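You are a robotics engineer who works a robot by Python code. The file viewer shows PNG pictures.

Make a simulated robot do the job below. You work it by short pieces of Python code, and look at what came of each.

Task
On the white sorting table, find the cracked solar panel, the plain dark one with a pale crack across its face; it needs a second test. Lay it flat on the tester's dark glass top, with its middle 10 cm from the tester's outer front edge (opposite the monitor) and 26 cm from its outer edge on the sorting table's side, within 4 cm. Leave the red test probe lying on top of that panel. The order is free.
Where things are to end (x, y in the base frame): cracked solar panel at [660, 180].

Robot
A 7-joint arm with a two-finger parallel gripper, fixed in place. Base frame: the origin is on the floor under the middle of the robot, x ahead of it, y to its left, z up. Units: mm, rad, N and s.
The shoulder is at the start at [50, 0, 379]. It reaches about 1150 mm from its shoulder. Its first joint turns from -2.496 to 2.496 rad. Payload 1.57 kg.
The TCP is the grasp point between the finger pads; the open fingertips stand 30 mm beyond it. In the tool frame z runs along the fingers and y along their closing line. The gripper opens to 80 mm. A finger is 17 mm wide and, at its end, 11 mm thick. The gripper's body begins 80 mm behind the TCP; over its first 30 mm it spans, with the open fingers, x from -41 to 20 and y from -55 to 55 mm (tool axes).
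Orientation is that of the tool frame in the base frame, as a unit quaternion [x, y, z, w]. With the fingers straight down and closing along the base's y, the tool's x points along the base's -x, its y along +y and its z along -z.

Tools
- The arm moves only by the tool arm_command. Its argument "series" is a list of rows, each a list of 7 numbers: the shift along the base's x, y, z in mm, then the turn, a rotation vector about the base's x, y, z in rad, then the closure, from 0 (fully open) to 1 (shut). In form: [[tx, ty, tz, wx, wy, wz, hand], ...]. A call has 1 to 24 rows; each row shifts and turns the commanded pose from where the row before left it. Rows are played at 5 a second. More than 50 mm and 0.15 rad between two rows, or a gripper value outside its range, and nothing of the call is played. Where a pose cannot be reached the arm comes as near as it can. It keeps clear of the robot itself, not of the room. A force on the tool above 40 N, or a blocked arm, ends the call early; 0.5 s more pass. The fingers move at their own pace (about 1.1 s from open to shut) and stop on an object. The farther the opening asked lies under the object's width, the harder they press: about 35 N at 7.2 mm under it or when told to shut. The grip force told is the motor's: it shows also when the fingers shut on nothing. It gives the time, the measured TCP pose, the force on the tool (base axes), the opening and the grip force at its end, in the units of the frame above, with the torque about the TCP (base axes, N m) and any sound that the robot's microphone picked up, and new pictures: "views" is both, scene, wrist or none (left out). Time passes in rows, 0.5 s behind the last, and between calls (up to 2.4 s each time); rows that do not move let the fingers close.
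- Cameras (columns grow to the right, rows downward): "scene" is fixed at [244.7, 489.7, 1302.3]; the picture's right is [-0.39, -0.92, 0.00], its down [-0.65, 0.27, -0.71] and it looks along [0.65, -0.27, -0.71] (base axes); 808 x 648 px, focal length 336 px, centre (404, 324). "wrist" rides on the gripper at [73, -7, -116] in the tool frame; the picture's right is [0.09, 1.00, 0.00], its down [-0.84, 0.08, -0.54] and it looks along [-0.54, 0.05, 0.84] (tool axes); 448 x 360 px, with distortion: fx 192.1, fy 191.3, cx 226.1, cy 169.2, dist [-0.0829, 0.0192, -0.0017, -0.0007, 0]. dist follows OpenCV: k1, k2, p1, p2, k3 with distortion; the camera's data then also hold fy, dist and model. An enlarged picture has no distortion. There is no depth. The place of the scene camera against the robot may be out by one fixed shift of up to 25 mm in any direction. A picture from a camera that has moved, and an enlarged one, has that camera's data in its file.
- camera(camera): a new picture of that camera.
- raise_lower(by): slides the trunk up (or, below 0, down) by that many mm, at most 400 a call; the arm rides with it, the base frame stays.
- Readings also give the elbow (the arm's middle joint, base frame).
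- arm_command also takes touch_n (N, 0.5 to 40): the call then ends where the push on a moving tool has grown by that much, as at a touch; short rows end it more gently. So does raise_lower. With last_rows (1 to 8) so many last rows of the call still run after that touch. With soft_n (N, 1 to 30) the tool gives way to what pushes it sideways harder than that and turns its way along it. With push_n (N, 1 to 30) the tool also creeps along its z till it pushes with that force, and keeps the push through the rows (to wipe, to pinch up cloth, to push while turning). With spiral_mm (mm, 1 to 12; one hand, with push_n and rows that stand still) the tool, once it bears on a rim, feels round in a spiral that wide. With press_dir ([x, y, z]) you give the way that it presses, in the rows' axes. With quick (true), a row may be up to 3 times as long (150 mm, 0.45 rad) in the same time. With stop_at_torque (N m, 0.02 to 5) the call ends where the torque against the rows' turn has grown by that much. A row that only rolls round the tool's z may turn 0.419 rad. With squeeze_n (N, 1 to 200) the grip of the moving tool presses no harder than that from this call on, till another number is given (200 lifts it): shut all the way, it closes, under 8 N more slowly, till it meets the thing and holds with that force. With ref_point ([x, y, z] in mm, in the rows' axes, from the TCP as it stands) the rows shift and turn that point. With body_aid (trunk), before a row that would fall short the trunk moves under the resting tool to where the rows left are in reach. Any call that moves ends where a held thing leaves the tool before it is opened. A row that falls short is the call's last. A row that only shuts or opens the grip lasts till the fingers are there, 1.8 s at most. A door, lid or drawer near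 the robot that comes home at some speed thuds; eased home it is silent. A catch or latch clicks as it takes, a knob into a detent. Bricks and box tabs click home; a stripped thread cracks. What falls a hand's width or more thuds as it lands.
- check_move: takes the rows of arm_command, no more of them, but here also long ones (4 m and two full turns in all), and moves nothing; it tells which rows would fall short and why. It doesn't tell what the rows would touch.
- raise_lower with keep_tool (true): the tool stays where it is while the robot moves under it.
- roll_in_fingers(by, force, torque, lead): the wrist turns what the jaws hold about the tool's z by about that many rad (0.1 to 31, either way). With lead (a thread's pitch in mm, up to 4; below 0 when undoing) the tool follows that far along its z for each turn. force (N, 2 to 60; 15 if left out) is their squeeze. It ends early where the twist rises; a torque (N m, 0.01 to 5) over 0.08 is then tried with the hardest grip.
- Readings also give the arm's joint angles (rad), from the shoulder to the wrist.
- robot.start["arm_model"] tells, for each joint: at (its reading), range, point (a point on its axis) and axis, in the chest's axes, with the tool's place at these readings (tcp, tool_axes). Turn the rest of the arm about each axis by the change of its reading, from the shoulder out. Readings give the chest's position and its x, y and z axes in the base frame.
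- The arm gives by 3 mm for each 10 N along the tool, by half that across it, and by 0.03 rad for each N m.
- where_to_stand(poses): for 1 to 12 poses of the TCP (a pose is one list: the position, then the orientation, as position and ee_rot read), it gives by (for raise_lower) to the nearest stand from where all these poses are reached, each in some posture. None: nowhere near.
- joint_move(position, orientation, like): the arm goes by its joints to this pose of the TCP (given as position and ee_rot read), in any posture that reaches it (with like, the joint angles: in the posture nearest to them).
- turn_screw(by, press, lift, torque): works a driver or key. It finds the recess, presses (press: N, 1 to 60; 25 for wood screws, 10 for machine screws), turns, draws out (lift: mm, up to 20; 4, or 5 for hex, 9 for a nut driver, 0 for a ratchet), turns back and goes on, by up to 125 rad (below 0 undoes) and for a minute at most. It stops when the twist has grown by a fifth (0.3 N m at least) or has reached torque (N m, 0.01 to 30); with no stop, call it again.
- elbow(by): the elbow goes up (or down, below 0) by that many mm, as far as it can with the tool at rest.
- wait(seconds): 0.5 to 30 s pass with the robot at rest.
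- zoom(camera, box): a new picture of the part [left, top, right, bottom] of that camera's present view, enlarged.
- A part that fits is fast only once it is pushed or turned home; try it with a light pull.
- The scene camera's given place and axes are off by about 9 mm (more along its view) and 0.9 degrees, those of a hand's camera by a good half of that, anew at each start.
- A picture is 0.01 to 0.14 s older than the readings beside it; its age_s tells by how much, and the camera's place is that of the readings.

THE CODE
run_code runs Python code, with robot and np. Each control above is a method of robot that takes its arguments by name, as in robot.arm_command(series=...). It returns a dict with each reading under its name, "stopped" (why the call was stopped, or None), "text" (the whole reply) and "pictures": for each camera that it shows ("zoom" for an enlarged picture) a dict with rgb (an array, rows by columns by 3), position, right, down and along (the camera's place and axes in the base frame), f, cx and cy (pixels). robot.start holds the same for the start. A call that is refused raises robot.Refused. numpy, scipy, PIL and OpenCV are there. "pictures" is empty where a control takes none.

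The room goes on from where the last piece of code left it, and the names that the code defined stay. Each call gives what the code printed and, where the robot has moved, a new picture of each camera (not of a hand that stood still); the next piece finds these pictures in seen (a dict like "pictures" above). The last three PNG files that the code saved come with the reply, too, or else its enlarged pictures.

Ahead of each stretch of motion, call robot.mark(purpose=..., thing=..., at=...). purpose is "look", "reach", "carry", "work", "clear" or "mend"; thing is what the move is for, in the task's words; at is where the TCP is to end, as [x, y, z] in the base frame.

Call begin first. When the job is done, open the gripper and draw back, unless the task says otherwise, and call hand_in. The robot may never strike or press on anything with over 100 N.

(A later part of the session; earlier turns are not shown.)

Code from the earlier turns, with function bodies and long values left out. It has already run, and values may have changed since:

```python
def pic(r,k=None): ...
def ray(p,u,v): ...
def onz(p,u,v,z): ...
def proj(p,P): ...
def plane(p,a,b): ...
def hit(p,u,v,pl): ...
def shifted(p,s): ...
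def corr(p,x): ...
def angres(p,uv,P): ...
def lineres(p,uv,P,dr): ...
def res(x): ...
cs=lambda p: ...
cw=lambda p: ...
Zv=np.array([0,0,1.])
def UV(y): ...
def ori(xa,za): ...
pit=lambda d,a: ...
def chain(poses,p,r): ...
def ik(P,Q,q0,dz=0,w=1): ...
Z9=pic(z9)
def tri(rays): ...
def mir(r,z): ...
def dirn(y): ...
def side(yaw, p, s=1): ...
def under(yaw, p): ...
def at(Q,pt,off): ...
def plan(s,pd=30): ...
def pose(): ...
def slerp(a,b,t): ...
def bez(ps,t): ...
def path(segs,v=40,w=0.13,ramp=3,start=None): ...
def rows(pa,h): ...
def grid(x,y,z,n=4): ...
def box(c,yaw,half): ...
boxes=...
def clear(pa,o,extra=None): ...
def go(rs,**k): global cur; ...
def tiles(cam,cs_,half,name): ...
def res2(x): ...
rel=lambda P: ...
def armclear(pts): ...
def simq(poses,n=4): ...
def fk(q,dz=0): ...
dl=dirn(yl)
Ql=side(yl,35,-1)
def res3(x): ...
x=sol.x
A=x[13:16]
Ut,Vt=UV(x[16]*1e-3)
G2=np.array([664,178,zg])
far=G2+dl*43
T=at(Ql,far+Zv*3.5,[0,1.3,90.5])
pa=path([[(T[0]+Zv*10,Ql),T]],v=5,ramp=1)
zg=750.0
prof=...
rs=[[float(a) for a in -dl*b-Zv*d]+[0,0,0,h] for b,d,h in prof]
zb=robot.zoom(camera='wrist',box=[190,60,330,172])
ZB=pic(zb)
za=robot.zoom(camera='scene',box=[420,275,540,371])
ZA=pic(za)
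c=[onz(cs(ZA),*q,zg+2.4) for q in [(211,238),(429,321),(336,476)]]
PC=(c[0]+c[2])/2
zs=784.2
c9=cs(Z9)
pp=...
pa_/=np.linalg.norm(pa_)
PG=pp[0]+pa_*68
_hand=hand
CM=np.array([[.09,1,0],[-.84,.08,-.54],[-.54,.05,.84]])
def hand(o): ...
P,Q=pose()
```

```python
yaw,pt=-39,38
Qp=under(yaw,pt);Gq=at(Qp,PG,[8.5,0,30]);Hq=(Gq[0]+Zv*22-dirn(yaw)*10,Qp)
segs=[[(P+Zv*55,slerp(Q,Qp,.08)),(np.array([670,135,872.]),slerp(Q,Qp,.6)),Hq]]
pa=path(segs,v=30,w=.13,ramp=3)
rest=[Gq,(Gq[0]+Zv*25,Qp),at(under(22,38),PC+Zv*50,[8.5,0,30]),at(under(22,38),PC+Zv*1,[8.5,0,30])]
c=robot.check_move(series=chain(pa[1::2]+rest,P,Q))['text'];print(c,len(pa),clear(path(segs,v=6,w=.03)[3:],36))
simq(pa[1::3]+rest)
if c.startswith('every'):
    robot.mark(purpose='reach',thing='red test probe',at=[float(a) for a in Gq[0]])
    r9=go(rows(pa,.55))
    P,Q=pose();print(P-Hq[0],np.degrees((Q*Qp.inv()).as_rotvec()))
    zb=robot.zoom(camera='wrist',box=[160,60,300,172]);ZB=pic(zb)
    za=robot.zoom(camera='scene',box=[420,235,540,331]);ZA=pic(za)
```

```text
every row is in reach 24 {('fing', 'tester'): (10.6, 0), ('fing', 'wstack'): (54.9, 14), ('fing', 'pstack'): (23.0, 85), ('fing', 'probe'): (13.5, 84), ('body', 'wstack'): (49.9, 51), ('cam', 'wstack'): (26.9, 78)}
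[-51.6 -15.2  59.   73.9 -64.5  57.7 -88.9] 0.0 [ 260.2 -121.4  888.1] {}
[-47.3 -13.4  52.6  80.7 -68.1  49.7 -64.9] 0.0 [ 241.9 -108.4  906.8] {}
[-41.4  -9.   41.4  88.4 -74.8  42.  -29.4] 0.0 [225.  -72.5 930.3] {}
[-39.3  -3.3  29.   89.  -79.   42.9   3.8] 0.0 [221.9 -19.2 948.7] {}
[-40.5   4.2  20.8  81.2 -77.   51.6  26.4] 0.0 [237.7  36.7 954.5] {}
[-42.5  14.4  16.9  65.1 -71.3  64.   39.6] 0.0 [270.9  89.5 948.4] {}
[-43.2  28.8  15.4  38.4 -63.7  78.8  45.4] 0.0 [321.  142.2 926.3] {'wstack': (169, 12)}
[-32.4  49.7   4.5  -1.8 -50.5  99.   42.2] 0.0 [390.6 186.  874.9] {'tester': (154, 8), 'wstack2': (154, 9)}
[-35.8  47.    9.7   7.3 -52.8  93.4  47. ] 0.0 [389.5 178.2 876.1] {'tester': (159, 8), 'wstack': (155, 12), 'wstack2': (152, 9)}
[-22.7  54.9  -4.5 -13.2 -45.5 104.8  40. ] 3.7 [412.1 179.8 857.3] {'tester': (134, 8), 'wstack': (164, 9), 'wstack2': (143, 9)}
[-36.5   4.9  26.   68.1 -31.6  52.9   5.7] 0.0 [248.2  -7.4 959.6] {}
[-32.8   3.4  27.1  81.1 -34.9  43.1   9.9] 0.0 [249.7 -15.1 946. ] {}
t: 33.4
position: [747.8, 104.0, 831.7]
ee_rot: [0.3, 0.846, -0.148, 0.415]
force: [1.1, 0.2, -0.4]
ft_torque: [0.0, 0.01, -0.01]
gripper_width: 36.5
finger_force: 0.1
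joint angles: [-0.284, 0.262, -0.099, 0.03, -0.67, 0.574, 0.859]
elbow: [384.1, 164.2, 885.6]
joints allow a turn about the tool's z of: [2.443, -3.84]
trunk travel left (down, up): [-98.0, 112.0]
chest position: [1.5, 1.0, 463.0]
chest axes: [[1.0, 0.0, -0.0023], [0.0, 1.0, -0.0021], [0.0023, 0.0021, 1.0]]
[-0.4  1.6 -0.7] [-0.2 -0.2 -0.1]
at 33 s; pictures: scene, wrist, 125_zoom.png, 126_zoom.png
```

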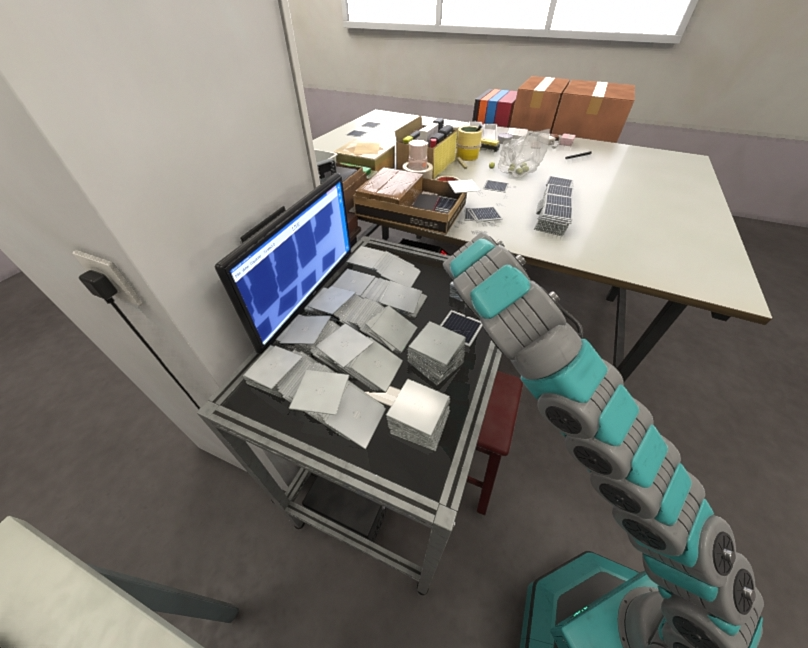

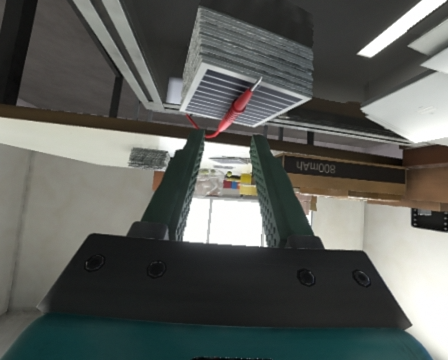

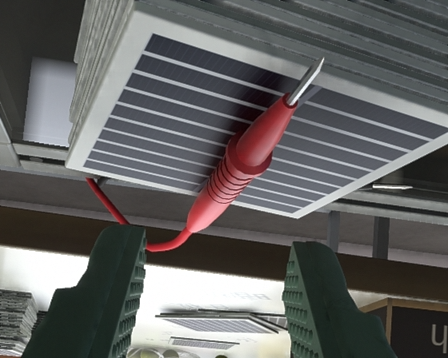

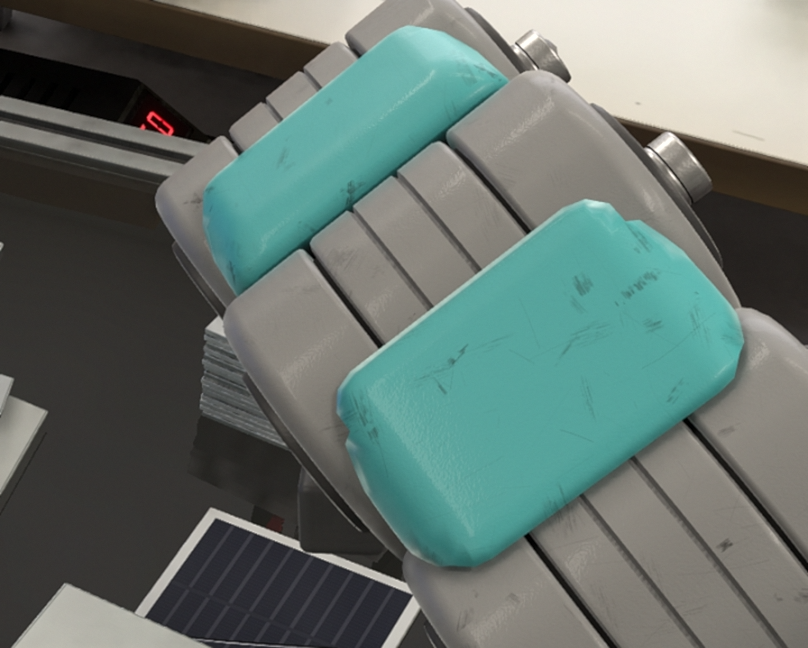

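```python
print([proj(cw(ZB),q) for q in pp])
print([proj(cw(ZB),onz(c9,*q,zs)) for q in [(203,211),(594,369)]])
print(tri([ray(cw(ZB),324,57),ray(c9,197,548)]),tri([ray(cw(ZB),298,218),ray(c9,203,211)]),tri([ray(cw(ZB),66,168),ray(c9,594,369)]))
print('lead',tri([ray(cw(ZB),88,179),ray(c9,680,215)]),tri([ray(cw(ZB),148,248),ray(c9,530,95)]))
for a in (0.3,0.6,1): print([proj(cw(ZB),P+(Gq[0]-P)*a+Qp.apply([8.5,s*18,30])) for s in (-1,1)])
```

```text
[array([318.1,  56.4]), array([283.6, 102.8]), array([244.3, 154.8]), array([221. , 191.1]), array([204.1, 210.5]), array([188.8, 230. ])]
[array([294.5, 218.7]), array([ 60. , 167.5])]
(array([723.6, 138.1, 793.1]), [0.4, 0.4]) (array([816.8,  83.1, 784.2]), [0.6, 0.6]) (array([751.6,  40. , 782.8]), [0.7, 0.7])
lead (array([821.9, -33.4, 748.8]), [0.6, 0.6]) (array([824.8,   7.1, 785.4]), [0.2, 0.2])
[array([152.6, 209.3]), array([289.3, 222.1])]
[array([154.2, 190. ]), array([287.5, 202.6])]
[array([156.2, 165.7]), array([285.3, 178.1])]
at 33 s; pictures: none, as the robot has not moved
```

```python
P,Q=pose()
PG=pp[0]+pa_*67+Qp.apply([0,1,0])*1.0;PG[2]=zs+1.2
Gq=at(Qp,PG,[8.5,0,30])
pa=path([[(Gq[0]+Zv*9,Qp),Gq]],v=4.5,ramp=2)
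print(robot.check_move(series=rows(pa,.55))['text'])
robot.mark(purpose='reach',thing='red test probe',at=[float(a) for a in Gq[0]])
r10=go(rows(pa,.62),touch_n=3)
P,Q=pose();print([P+Q.apply([8.5,s*15,30]) for s in (-1,0,1)],PG)
zb=robot.zoom(camera='wrist',box=[180,85,280,165]);ZB=pic(zb)
```

```text
every row is in reach
t: 35.2
position: [756.9, 98.0, 811.9]
ee_rot: [0.3, 0.846, -0.15, 0.415]
force: [0.6, 0.7, 0.1]
ft_torque: [0.03, 0.02, 0.01]
gripper_width: 30.2
finger_force: 0.1
joint angles: [-0.279, 0.251, -0.094, 0.066, -0.66, 0.541, 0.913]
elbow: [380.9, 158.3, 886.3]
joints allow a turn about the tool's z of: [2.094, -3.84]
trunk travel left (down, up): [-98.0, 112.0]
chest position: [1.4, 0.9, 463.0]
chest axes: [[1.0, 0.0, -0.0022], [0.0, 1.0, -0.002], [0.0022, 0.002, 1.0]]
[array([761.7,  74.6, 786.9]), array([771.2,  86.2, 786.8]), array([780.7,  97.8, 786.8])] [770.2  86.  785.4]
at 35 s; pictures: scene, wrist, 130_zoom.png
```

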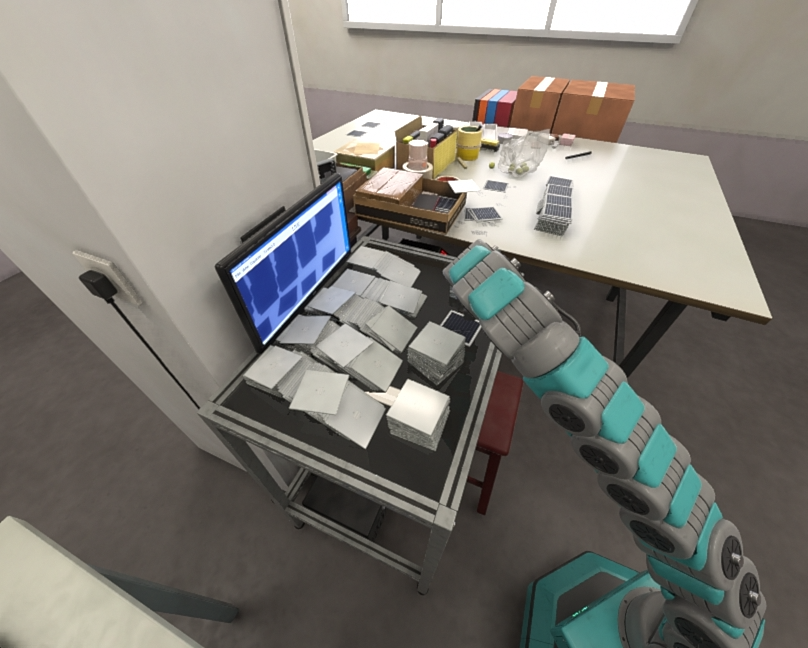

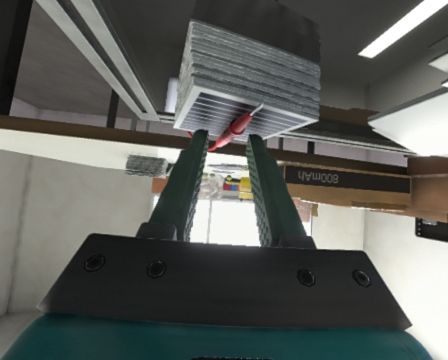

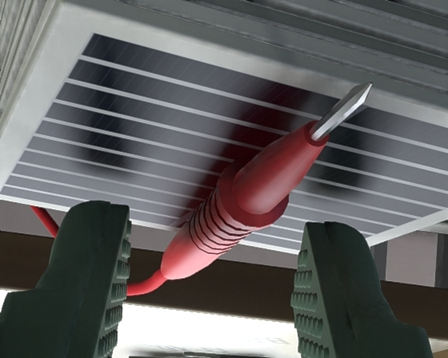

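```python
robot.mark(purpose='reach',thing='red test probe',at=[float(a) for a in P-Zv*1.9])
r11=go([[0,0,-1.9,0,0,0,.72],[0,0,0,0,0,0,.82],[0,0,0,0,0,0,1.],[0,0,0,0,0,0,1.]],squeeze_n=20)
P,Q=pose();print([P+Q.apply([8.5,s*5,30]) for s in (-1,0,1)])
zb=robot.zoom(camera='wrist',box=[180,85,280,165]);ZB=pic(zb)
```

```text
t: 37.5
position: [757.2, 97.5, 808.7]
ee_rot: [0.301, 0.847, -0.146, 0.412]
force: [-0.5, 0.8, 0.2]
mean force: [0.32, 0.16, 0.44]
ft_torque: [-0.09, -0.09, 0.0]
gripper_width: 7.9
finger_force: 21.3
joint angles: [-0.281, 0.25, -0.091, 0.068, -0.654, 0.539, 0.918]
elbow: [384.6, 156.9, 888.0]
joints allow a turn about the tool's z of: [2.094, -3.84]
trunk travel left (down, up): [-98.0, 112.0]
chest position: [1.4, 0.9, 463.0]
chest axes: [[1.0, 0.0, -0.0022], [0.0, 1.0, -0.002], [0.0022, 0.002, 1.0]]
[array([768.3,  82.1, 783.5]), array([771.4,  85.9, 783.5]), array([774.6,  89.8, 783.5])]
at 38 s; pictures: scene, wrist, 133_zoom.png
```

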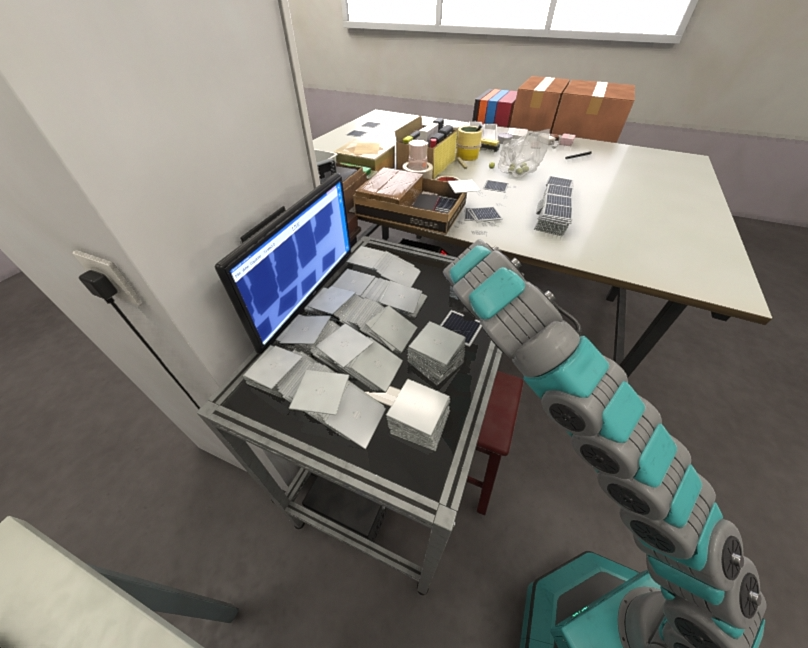

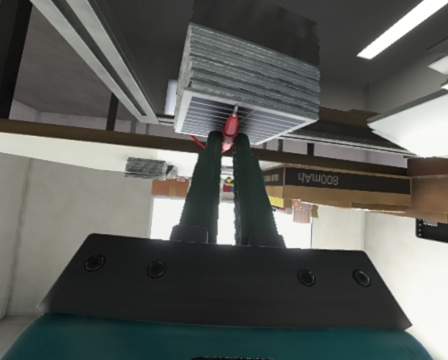

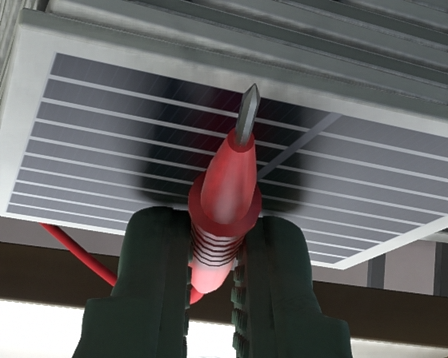

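```python
P,Q=pose();P11,Q11=P,Q
c0=P+Q.apply([8.5,0,30]);dh=Q.apply([0,0,1])*[1,1,0];dh/=np.linalg.norm(dh)
heldp=Q.inv().apply(np.array([c0+dh*s+Zv*h for s,h in [(-68,6),(-50,4),(-25,.5),(0,1.5),(20,1),(45,3)]])-P)
L1=at(under(-16,38),[738,108,812],[8.5,0,30])
segs=[[(P+Zv*24-dh*4,slerp(Q,L1[1],.1)),L1]]
pa=path(segs,v=8,w=.08,ramp=2)
print(len(pa),clear(pa[1:],8,heldp))
c=robot.check_move(series=rows(pa,1))['text'];print(c)
Ql2=under(22,38);PL=PC+dirn(22)*7;PL[2]=zg+2.4;Tq=at(Ql2,PL,[8.5,0,30])
if c.startswith('every'):
    robot.mark(purpose='carry',thing='red test probe',at=[float(a) for a in Tq[0]])
    r12=go(rows(pa,1),touch_n=5)
    zb=robot.zoom(camera='wrist',box=[120,50,300,195]);ZB=pic(zb)
    za=robot.zoom(camera='scene',box=[420,235,540,331]);ZA=pic(za)
```

```text
10 {('fing', 'tester'): (35.2, 0), ('fing', 'pstack'): (1.1, 0), ('fing', 'probe'): (-5.0, 0), ('body', 'probe'): (53.5, 0), ('cam', 'tester'): (56.1, 0), ('cam', 'wstack'): (14.4, 0), ('held', 'tester'): (35.7, 0), ('held', 'pstack'): (1.6, 0), ('held', 'probe'): (-5.0, 1)}
every row is in reach
t: 40.5
position: [719.5, 113.5, 838.1]
ee_rot: [0.124, 0.89, -0.063, 0.434]
force: [-0.1, -0.1, 0.0]
ft_torque: [0.0, 0.04, -0.02]
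gripper_width: 7.9
finger_force: 21.1
joint angles: [-0.358, 0.134, -0.014, 0.206, -0.524, 0.394, 0.668]
elbow: [296.1, 100.5, 949.2]
joints allow a turn about the tool's z of: [2.443, -3.665]
trunk travel left (down, up): [-98.0, 112.0]
chest position: [1.2, 0.8, 463.0]
chest axes: [[1.0, 0.0, -0.0017], [0.0, 1.0, -0.0017], [0.0017, 0.0017, 1.0]]
at 41 s; pictures: scene, wrist, 137_zoom.png, 138_zoom.png
```

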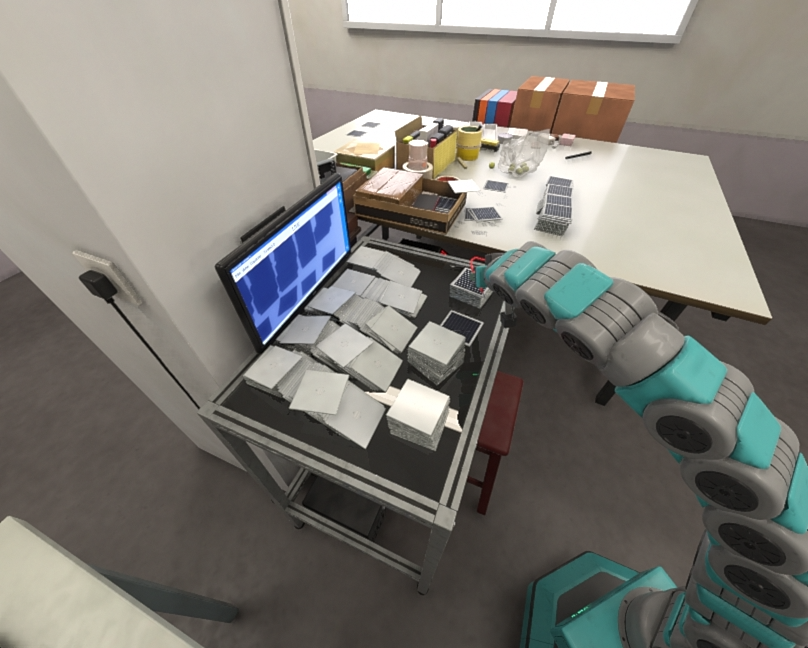

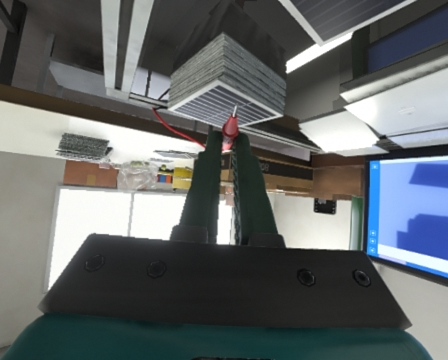

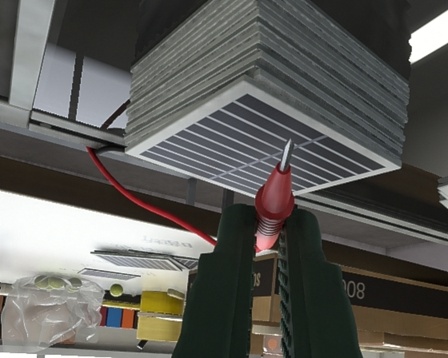

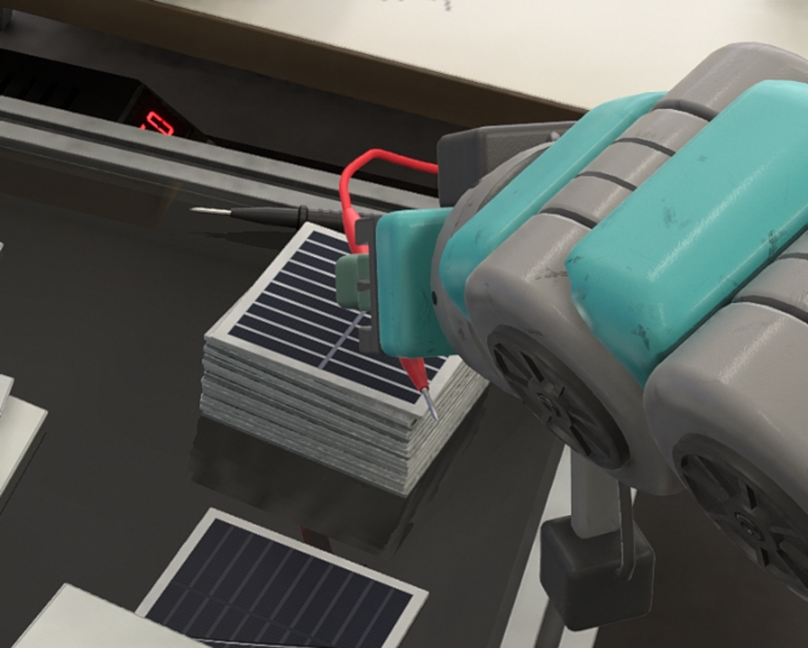

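```python
boxes.pop('probe')
P,Q=pose()
y2=17;Ql2=under(y2,38.3);PL=PC+dirn(y2)*6-dirn(90)*1;PL[2]=zg+2.4+4;Tq=at(Ql2,PL,[8.5,0,30])
Hq2=(Tq[0]+Zv*8,Ql2)
segs=[[(np.array([672,158,842.]),slerp(Q,Ql2,.75)),(Tq[0]+Zv*50,Ql2),Hq2]]
pa=path(segs,v=16,w=.09,ramp=2)
cl=clear(path(segs,v=4,w=.02),8,heldp);print(len(pa),cl,clear([(Tq[0]-Zv*4,Ql2)],26))
c=robot.check_move(series=rows(pa,1))['text'];print(c)
if c.startswith('every') and min(v[0] for v in cl.values())>10:
    robot.mark(purpose='carry',thing='red test probe',at=[float(a) for a in Tq[0]-Zv*4])
    r13=go(rows(pa,1),touch_n=5)
    P,Q=pose();print(P+Q.apply([8.5,0,30]),PL)
    zb=robot.zoom(camera='wrist',box=[140,50,320,195]);ZB=pic(zb)
    za=robot.zoom(camera='scene',box=[420,255,540,351]);ZA=pic(za)
```

```text
12 {('fing', 'pstack'): (28.7, 0), ('cam', 'wstack'): (55.2, 0), ('held', 'pstack'): (29.2, 0), ('fing', 'tester'): (14.3, 38), ('held', 'tester'): (14.9, 38), ('fing', 'wstack'): (27.5, 38), ('held', 'wstack'): (45.9, 36), ('body', 'wstack'): (33.2, 38), ('cam', 'tester'): (44.3, 38)} {('fing', 'tester'): (2.3, 0), ('fing', 'pstack'): (50.6, 0), ('fing', 'wstack'): (16.9, 0), ('body', 'wstack'): (25.9, 0), ('cam', 'tester'): (35.4, 0)}
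every row is in reach
t: 45.8
position: [653.5, 174.8, 789.4]
ee_rot: [-0.133, 0.89, 0.064, 0.432]
force: [0.4, -0.2, -0.3]
ft_torque: [0.02, -0.01, -0.02]
gripper_width: 7.9
finger_force: 21.3
joint angles: [-0.524, 0.031, 0.166, 0.347, -0.524, 0.253, 0.246]
elbow: [242.7, 12.1, 955.5]
joints allow a turn about the tool's z of: [3.316, -3.491]
trunk travel left (down, up): [-98.0, 112.0]
chest position: [0.2, -0.0, 463.7]
chest axes: [[1.0, 0.0, -0.0011], [0.0, 1.0, -0.0013], [0.0011, 0.0013, 1.0]]
[671.  180.1 764.2] [672.7 180.6 756.4]
at 46 s; pictures: scene, wrist, 142_zoom.png, 143_zoom.png
```

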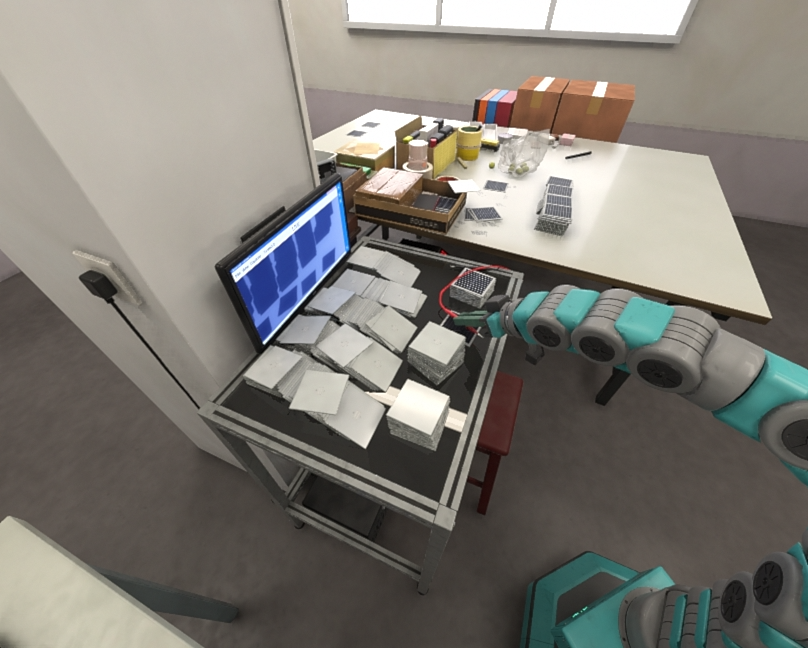

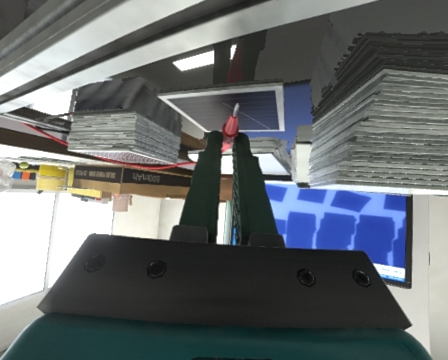

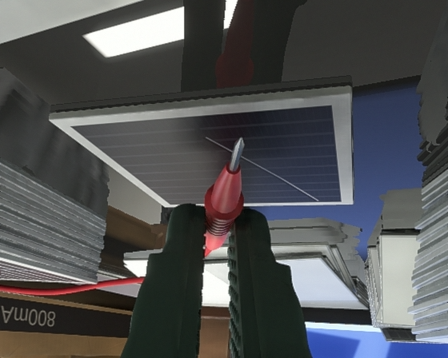

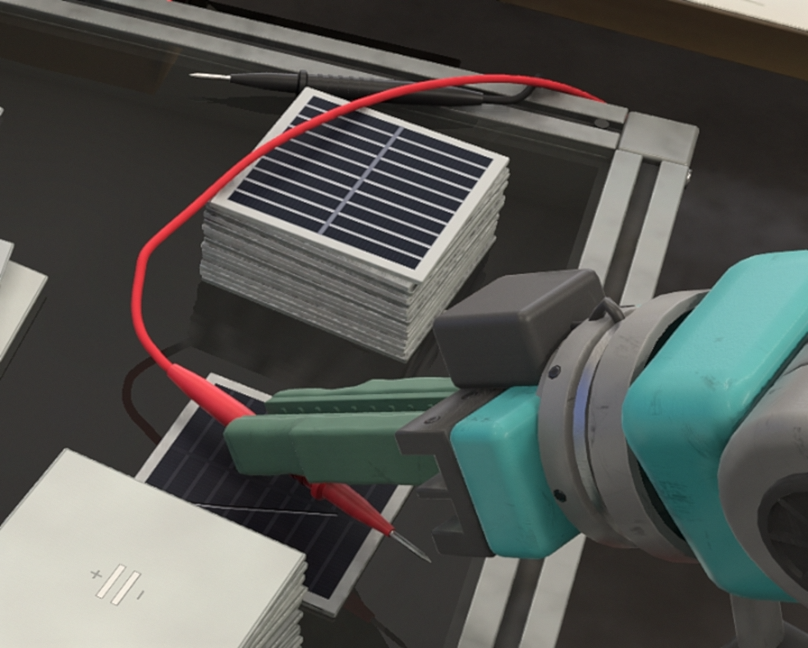

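```python
rs=[[.5,0,-3,0,0,0,1],[.5,0,-3,0,0,0,1],[0,0,-2.5,0,0,0,1],[0,0,-1.5,0,0,0,1]]+[[0,0,-.8,0,0,0,1]]*7
r14=go(rs,touch_n=1.8)
P,Q=pose();print(P+Q.apply([8.5,0,30]))
zb=robot.zoom(camera='wrist',box=[160,70,300,182]);ZB=pic(zb)
za=robot.zoom(camera='scene',box=[420,255,540,351]);ZA=pic(za)
```

```text
t: 47.9
position: [654.5, 175.1, 776.8]
ee_rot: [-0.133, 0.89, 0.064, 0.431]
force: [0.3, -0.1, 1.0]
ft_torque: [0.04, 0.01, 0.02]
gripper_width: 7.9
finger_force: 21.3
joint angles: [-0.508, 0.033, 0.164, 0.358, -0.524, 0.239, 0.255]
elbow: [249.8, 11.6, 952.9]
joints allow a turn about the tool's z of: [3.491, -3.491]
trunk travel left (down, up): [-99.0, 111.0]
chest position: [0.2, -0.0, 463.7]
chest axes: [[1.0, 0.0, -0.001], [0.0, 1.0, -0.0013], [0.001, 0.0013, 1.0]]
stopped in row 8: the force on the tool changed by as much as was asked; the commanded pose now lies on the row's line, as far along as the tool got
[672.  180.4 751.5]
at 48 s; pictures: scene, wrist, 146_zoom.png, 147_zoom.png
```

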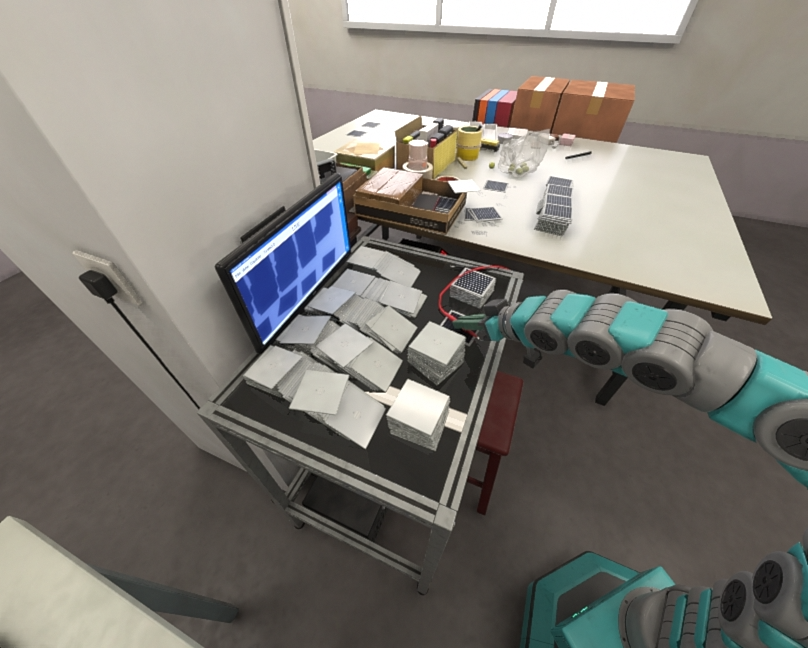

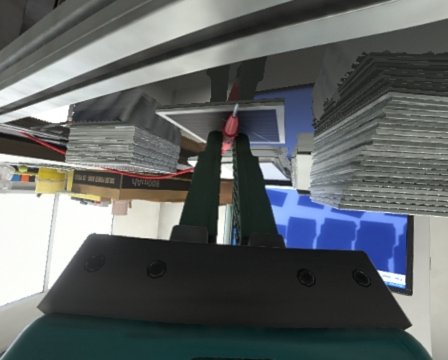

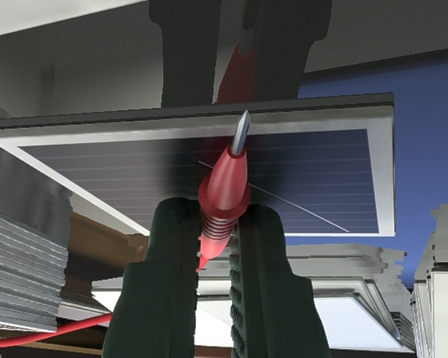

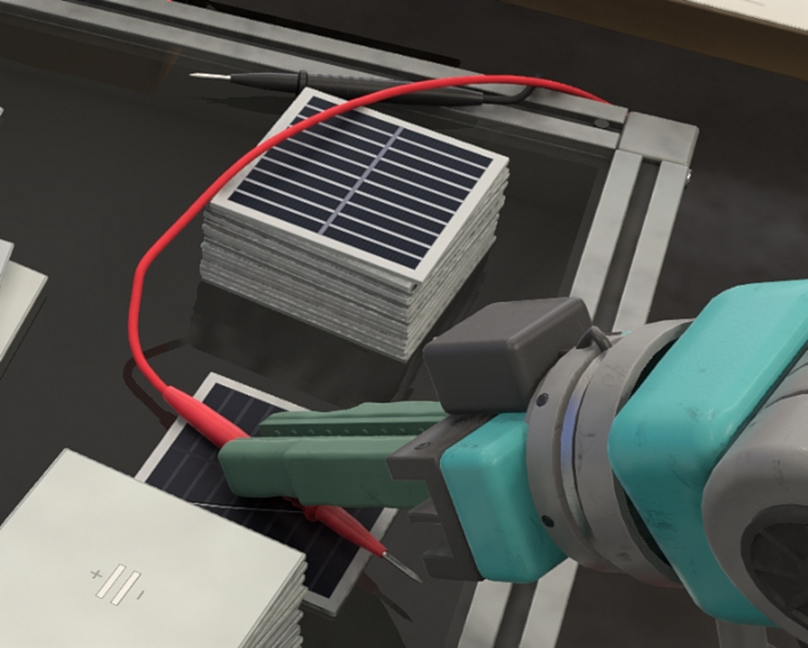

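```python
robot.mark(purpose='clear',thing='red test probe',at=[float(a) for a in P+Zv*1])
r15=go([[0,0,0,0,0,0,.84],[0,0,.5,0,0,0,.79],[0,0,.5,0,0,0,.74],[0,0,0,0,0,0,.69]])
P,Q=pose()
zb=robot.zoom(camera='wrist',box=[160,70,300,182]);ZB=pic(zb)
za=robot.zoom(camera='scene',box=[420,255,540,351]);ZA=pic(za)
```

```text
t: 49.4
position: [654.7, 174.4, 779.0]
ee_rot: [-0.132, 0.89, 0.065, 0.431]
force: [-0.1, -0.4, 0.0]
ft_torque: [0.03, 0.01, 0.03]
gripper_width: 25.0
finger_force: 0.0
joint angles: [-0.51, 0.033, 0.164, 0.358, -0.522, 0.241, 0.257]
elbow: [244.5, 10.1, 956.2]
joints allow a turn about the tool's z of: [3.491, -3.491]
trunk travel left (down, up): [-99.0, 111.0]
chest position: [0.2, -0.0, 463.7]
chest axes: [[1.0, 0.0, -0.0011], [0.0, 1.0, -0.0013], [0.0011, 0.0013, 1.0]]
at 49 s; pictures: scene, wrist, 150_zoom.png, 151_zoom.png
```

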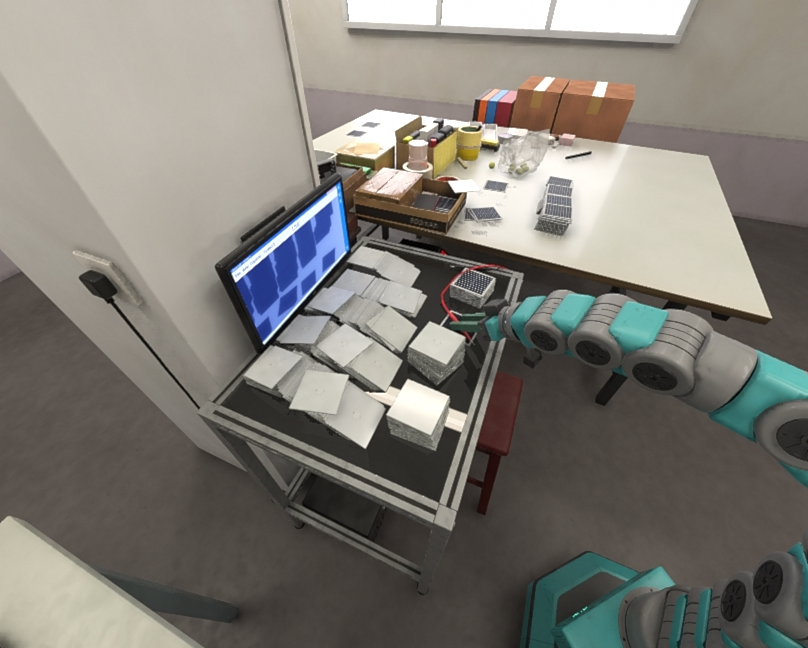

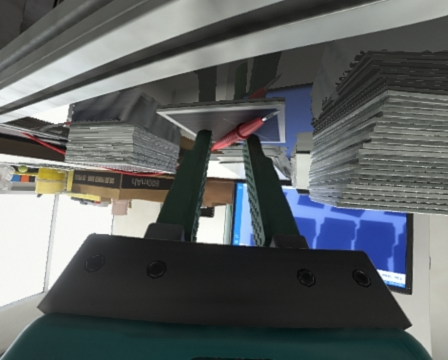

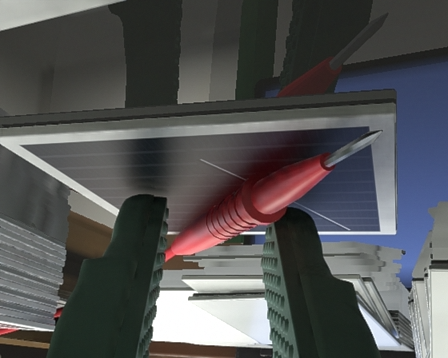

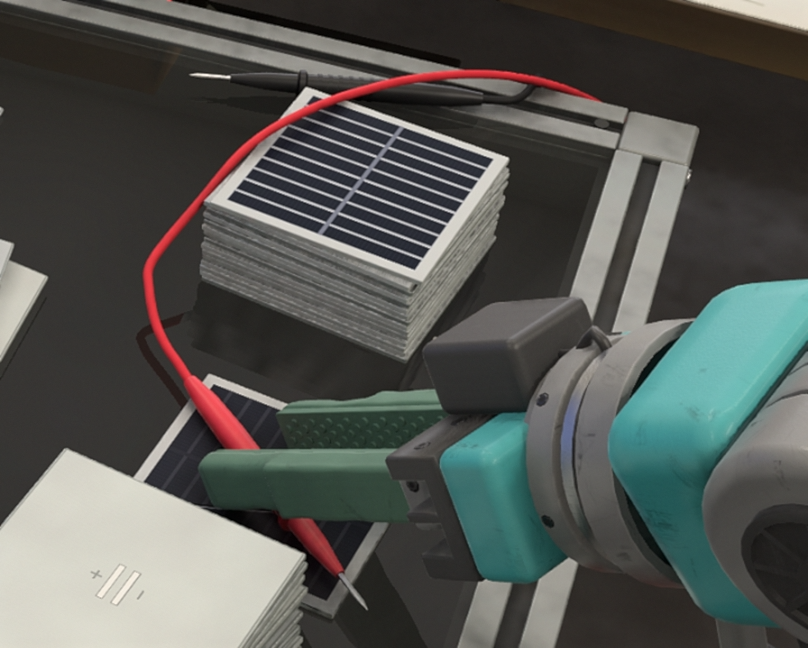

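```python
tp,e=tri([ray(cw(ZB),383,131),ray(cs(ZA),368,610)]);print(tp,e)
bk=onz(cs(ZA),190,379,757.5);print(bk,np.linalg.norm(bk-tp),np.degrees(np.arctan2(*(bk-tp)[1::-1])),proj(cw(ZB),bk))
ax=(bk-tp)/np.linalg.norm(bk-tp)
for s in (43,55,60,68,75): print(s,tp+ax*s,Q.inv().apply(tp+ax*s-P))
robot.wait(seconds=1)
zb=robot.zoom(camera='wrist',box=[195,110,265,166]);
za2=robot.zoom(camera='scene',box=[420,255,540,351]);ZA2=pic(za2)
def red(p):
    a=p['rgb'].astype(int);m=(a[...,0]>150)&(a[...,0]-a[...,1]>80);return m
for sl in [(slice(370,450),slice(170,270)),(slice(520,580),slice(280,360))]:
    print([np.argwhere(red(p)[sl]).mean(0) for p in (ZA,ZA2)])
```

```text
[603.5 181.7 758.9] [0.4, 0.4]
[717.3 183.7 757.5] 113.843216684516 0.9917591329574096 [175.8 254.6]
43 [646.5 182.5 758.4] [19.6 10.1  8.5]
55 [658.5 182.7 758.2] [12.6  6.8 17.6]
60 [663.5 182.8 758.2] [ 9.6  5.4 21.4]
68 [671.5 182.9 758.1] [ 5.   3.2 27.5]
75 [678.5 183.  758. ] [ 0.8  1.3 32.9]
[array([43.2, 48. ]), array([42.7, 52.7])]
code40:11: RuntimeWarning: Mean of empty slice.
  print([np.argwhere(red(p)[sl]).mean(0) for p in (ZA,ZA2)])
numpy/_core/_methods.py:136: RuntimeWarning: invalid value encountered in divide
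  ret = um.true_divide(
[array([30.5, 46.2]), array([nan, nan])]
at 50 s; pictures: scene, wrist, 154_zoom.png, 155_zoom.png
```

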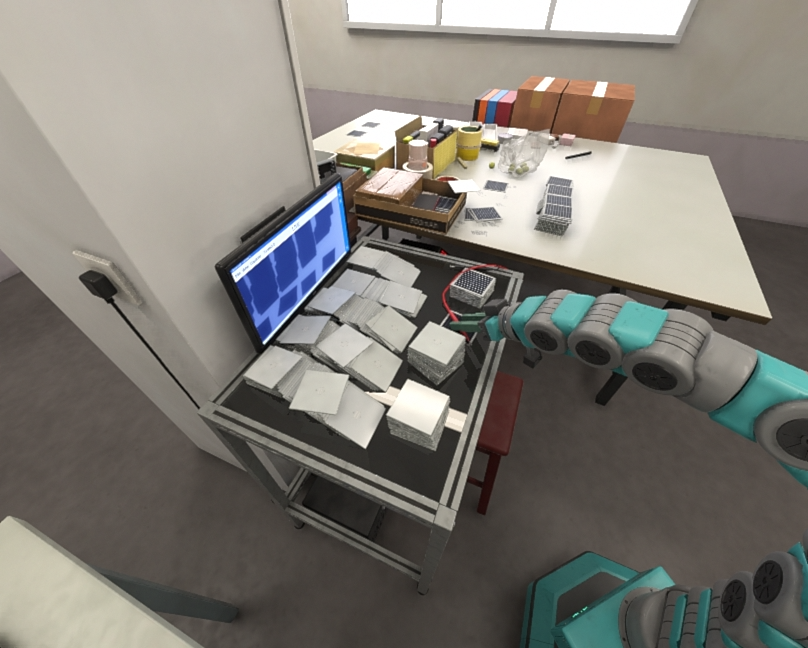

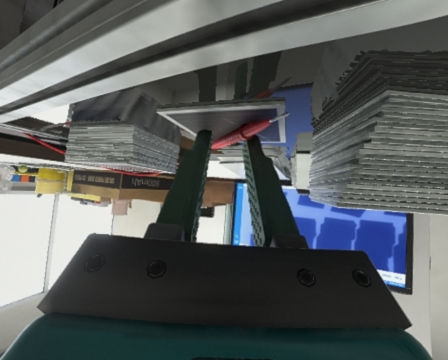

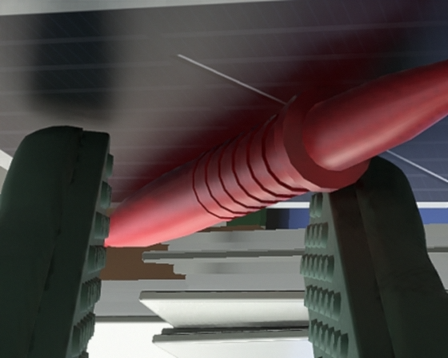

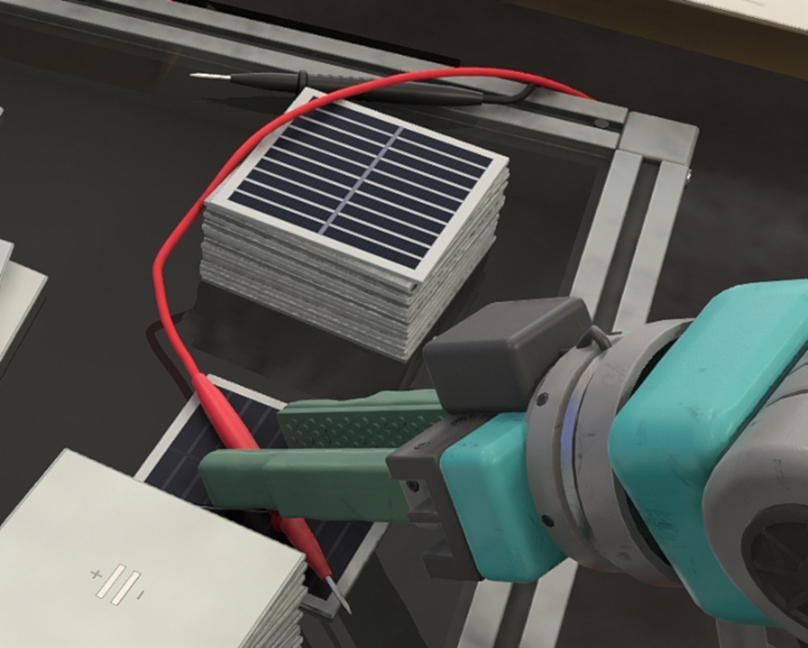

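```python
seq=[]
for k in range(2):
    robot.wait(seconds=1.0)
    seq.append(pic(robot.zoom(camera='scene',box=[420,255,540,351])))
    print(np.argwhere(red(seq[-1])[370:450,170:290]).mean(0))
zb=robot.zoom(camera='wrist',box=[185,95,305,191]);ZB=pic(zb)
```

```text
[42.8 53. ]
[42.8 53. ]
at 52 s; pictures: scene, wrist, 158_zoom.png, 160_zoom.png, 161_zoom.png
```

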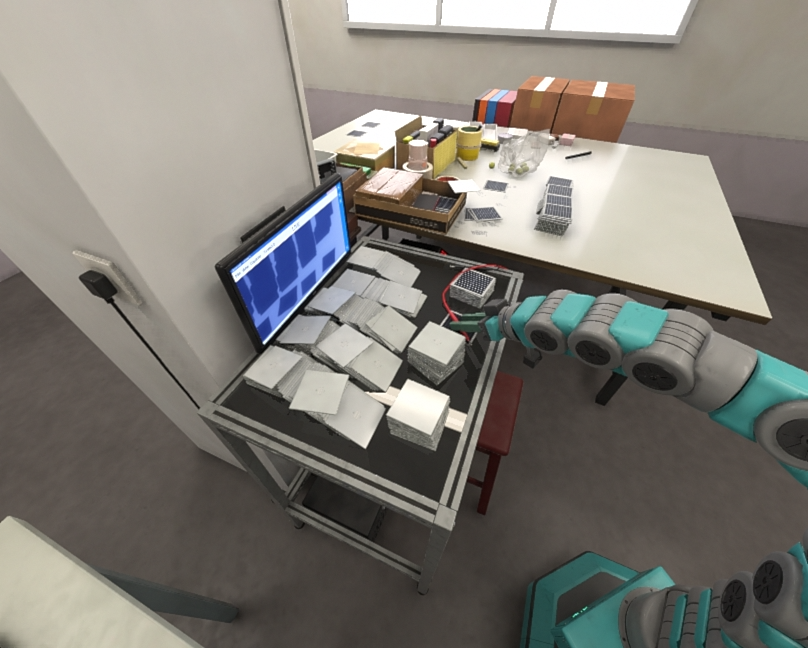

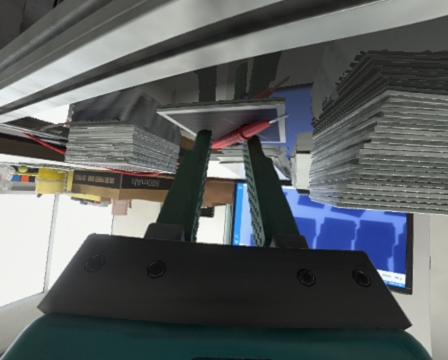

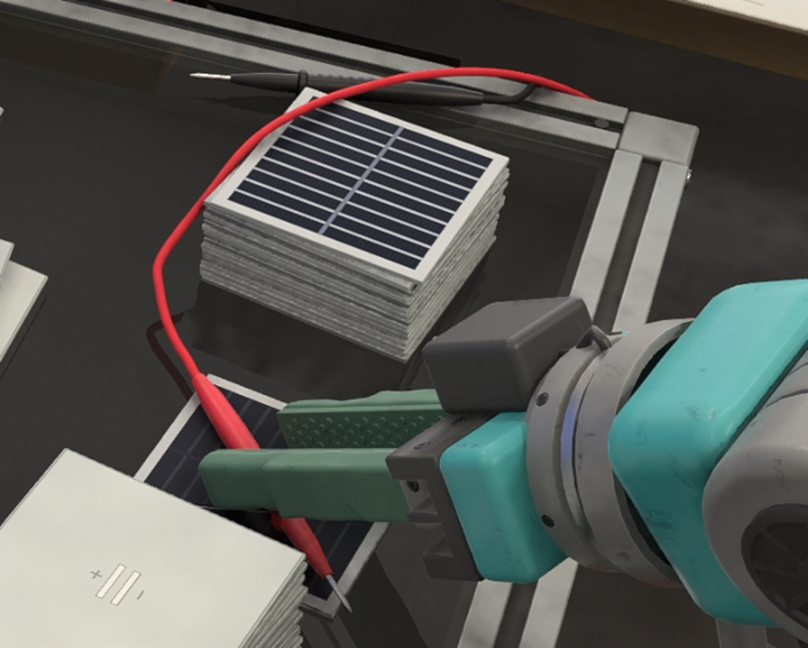

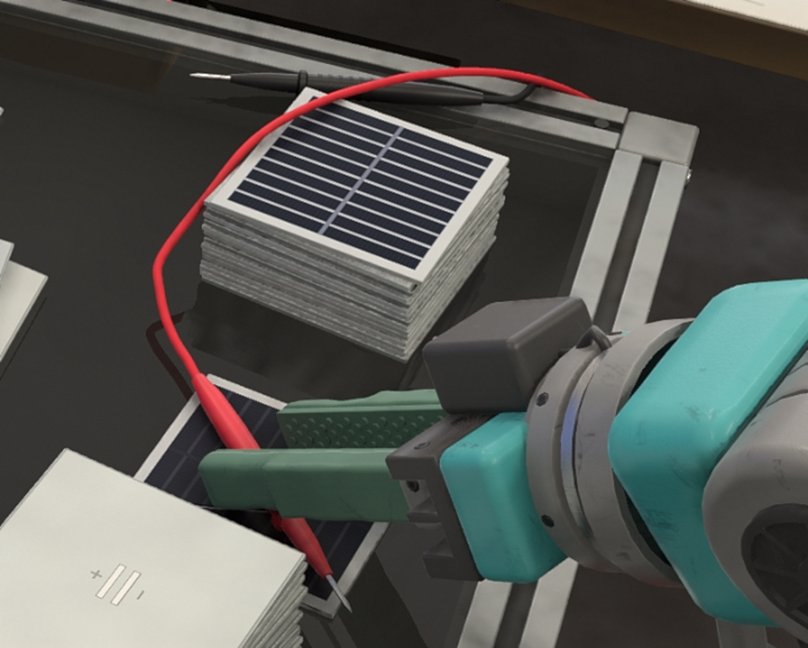

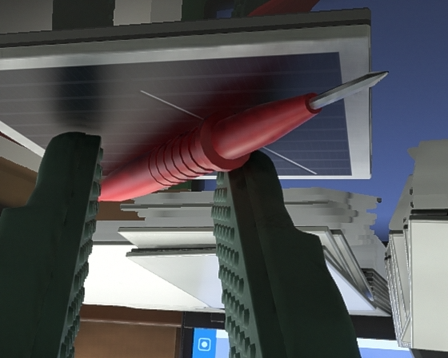

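```python
print(clear([pose()],42))
robot.mark(purpose='clear',thing='red test probe',at=[float(a) for a in P])
r16=go([[0,0,0,0,0,0,h] for h in (.64,.59,.54,.49,.49,.49)])
ZA=pic(robot.zoom(camera='scene',box=[420,255,540,351]));print(np.argwhere(red(ZA)[370:450,170:290]).mean(0))
zb=robot.zoom(camera='wrist',box=[185,95,305,191]);ZB=pic(zb)
```

```text
{('fing', 'tester'): (3.6, 0), ('fing', 'pstack'): (42.8, 0), ('fing', 'wstack'): (9.6, 0), ('body', 'wstack'): (27.3, 0), ('cam', 'tester'): (37.0, 0)}
t: 53.8
position: [655.0, 175.1, 776.9]
ee_rot: [-0.133, 0.891, 0.064, 0.43]
force: [-0.5, -0.4, -0.5]
mean force: [-0.09, 0.1, 0.12]
ft_torque: [0.03, 0.01, 0.02]
gripper_width: 40.8
finger_force: 0.1
joint angles: [-0.511, 0.033, 0.164, 0.356, -0.522, 0.243, 0.253]
elbow: [247.5, 13.3, 951.2]
joints allow a turn about the tool's z of: [3.491, -3.491]
trunk travel left (down, up): [-99.0, 111.0]
chest position: [0.2, -0.0, 463.7]
chest axes: [[1.0, 0.0, -0.0011], [0.0, 1.0, -0.0013], [0.0011, 0.0013, 1.0]]
[43.4 53.5]
at 54 s; pictures: scene, wrist, 164_zoom.png, 165_zoom.png
```

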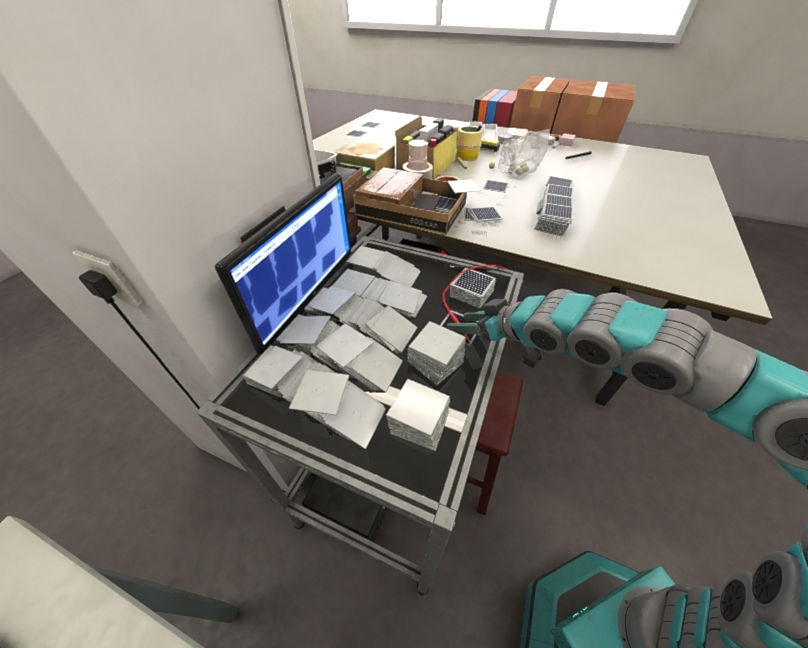

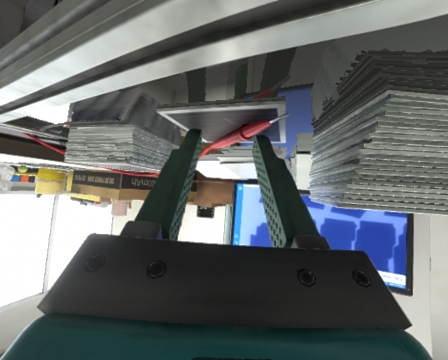

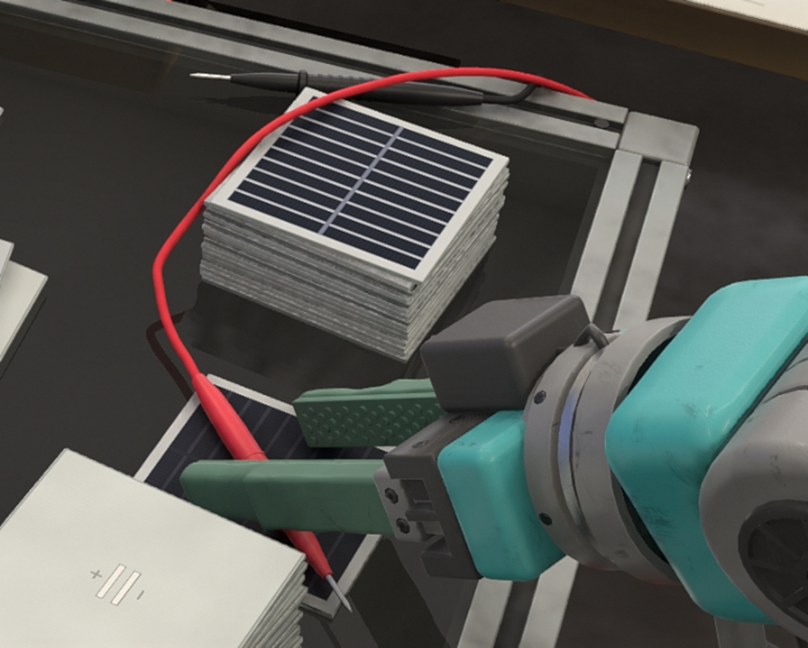

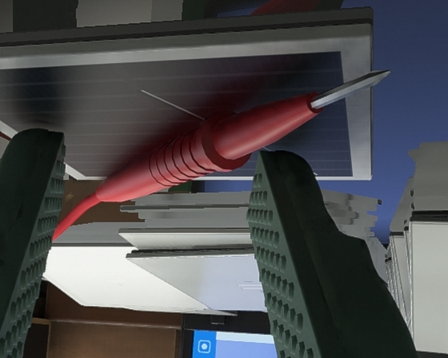

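```python
P,Q=pose()
End=(np.array([570,95,885.]),Q)
pa=path([[(P+Zv*70,Q),End]],v=22,ramp=3)
n=len(pa)-1;hs=[.49 if p[0][2]<P[2]+55 else 0. for p in pa[1:]]
print(n,clear(pa[1:],41),clear([p for p in pa if p[0][2]>P[2]+55],80))
c=robot.check_move(series=rows(pa,hs))['text'];print(c)
if c.startswith('every'):
    robot.mark(purpose='clear',thing='red test probe',at=[float(a) for a in End[0]])
    r17=go(rows(pa,hs),views='scene')
    ZF=pic(robot.zoom(camera='scene',box=[420,255,540,351]));print(np.argwhere(red(ZF)[370:450,170:290]).mean(0))
    ZG=pic(robot.zoom(camera='scene',box=[370,250,570,410]))
    ZH=pic(robot.zoom(camera='wrist',box=[200,0,380,145]))
```

```text
11 {('fing', 'tester'): (5.0, 0), ('fing', 'pstack'): (43.7, 0), ('fing', 'wstack'): (9.7, 0), ('body', 'wstack'): (27.6, 0), ('cam', 'tester'): (37.9, 0)} {('fing', 'pstack'): (51.9, 0), ('fing', 'wstack'): (24.9, 0)}
every row is in reach
t: 56.6
position: [570.3, 93.4, 888.0]
ee_rot: [-0.133, 0.89, 0.068, 0.431]
force: [0.5, 0.4, 0.1]
ft_torque: [-0.02, -0.02, -0.01]
gripper_width: 80.2
finger_force: 0.0
joint angles: [-0.536, -0.04, 0.194, 0.314, -0.513, 0.361, 0.117]
elbow: [160.9, -56.6, 982.9]
joints allow a turn about the tool's z of: [3.491, -3.491]
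trunk travel left (down, up): [-99.0, 111.0]
chest position: [0.0, -0.2, 463.7]
chest axes: [[1.0, 0.0, -0.0006], [0.0, 1.0, -0.0009], [0.0006, 0.0009, 1.0]]
[43.7 53.6]
at 57 s; pictures: scene, wrist, 169_zoom.png, 170_zoom.png, 171_zoom.png
```

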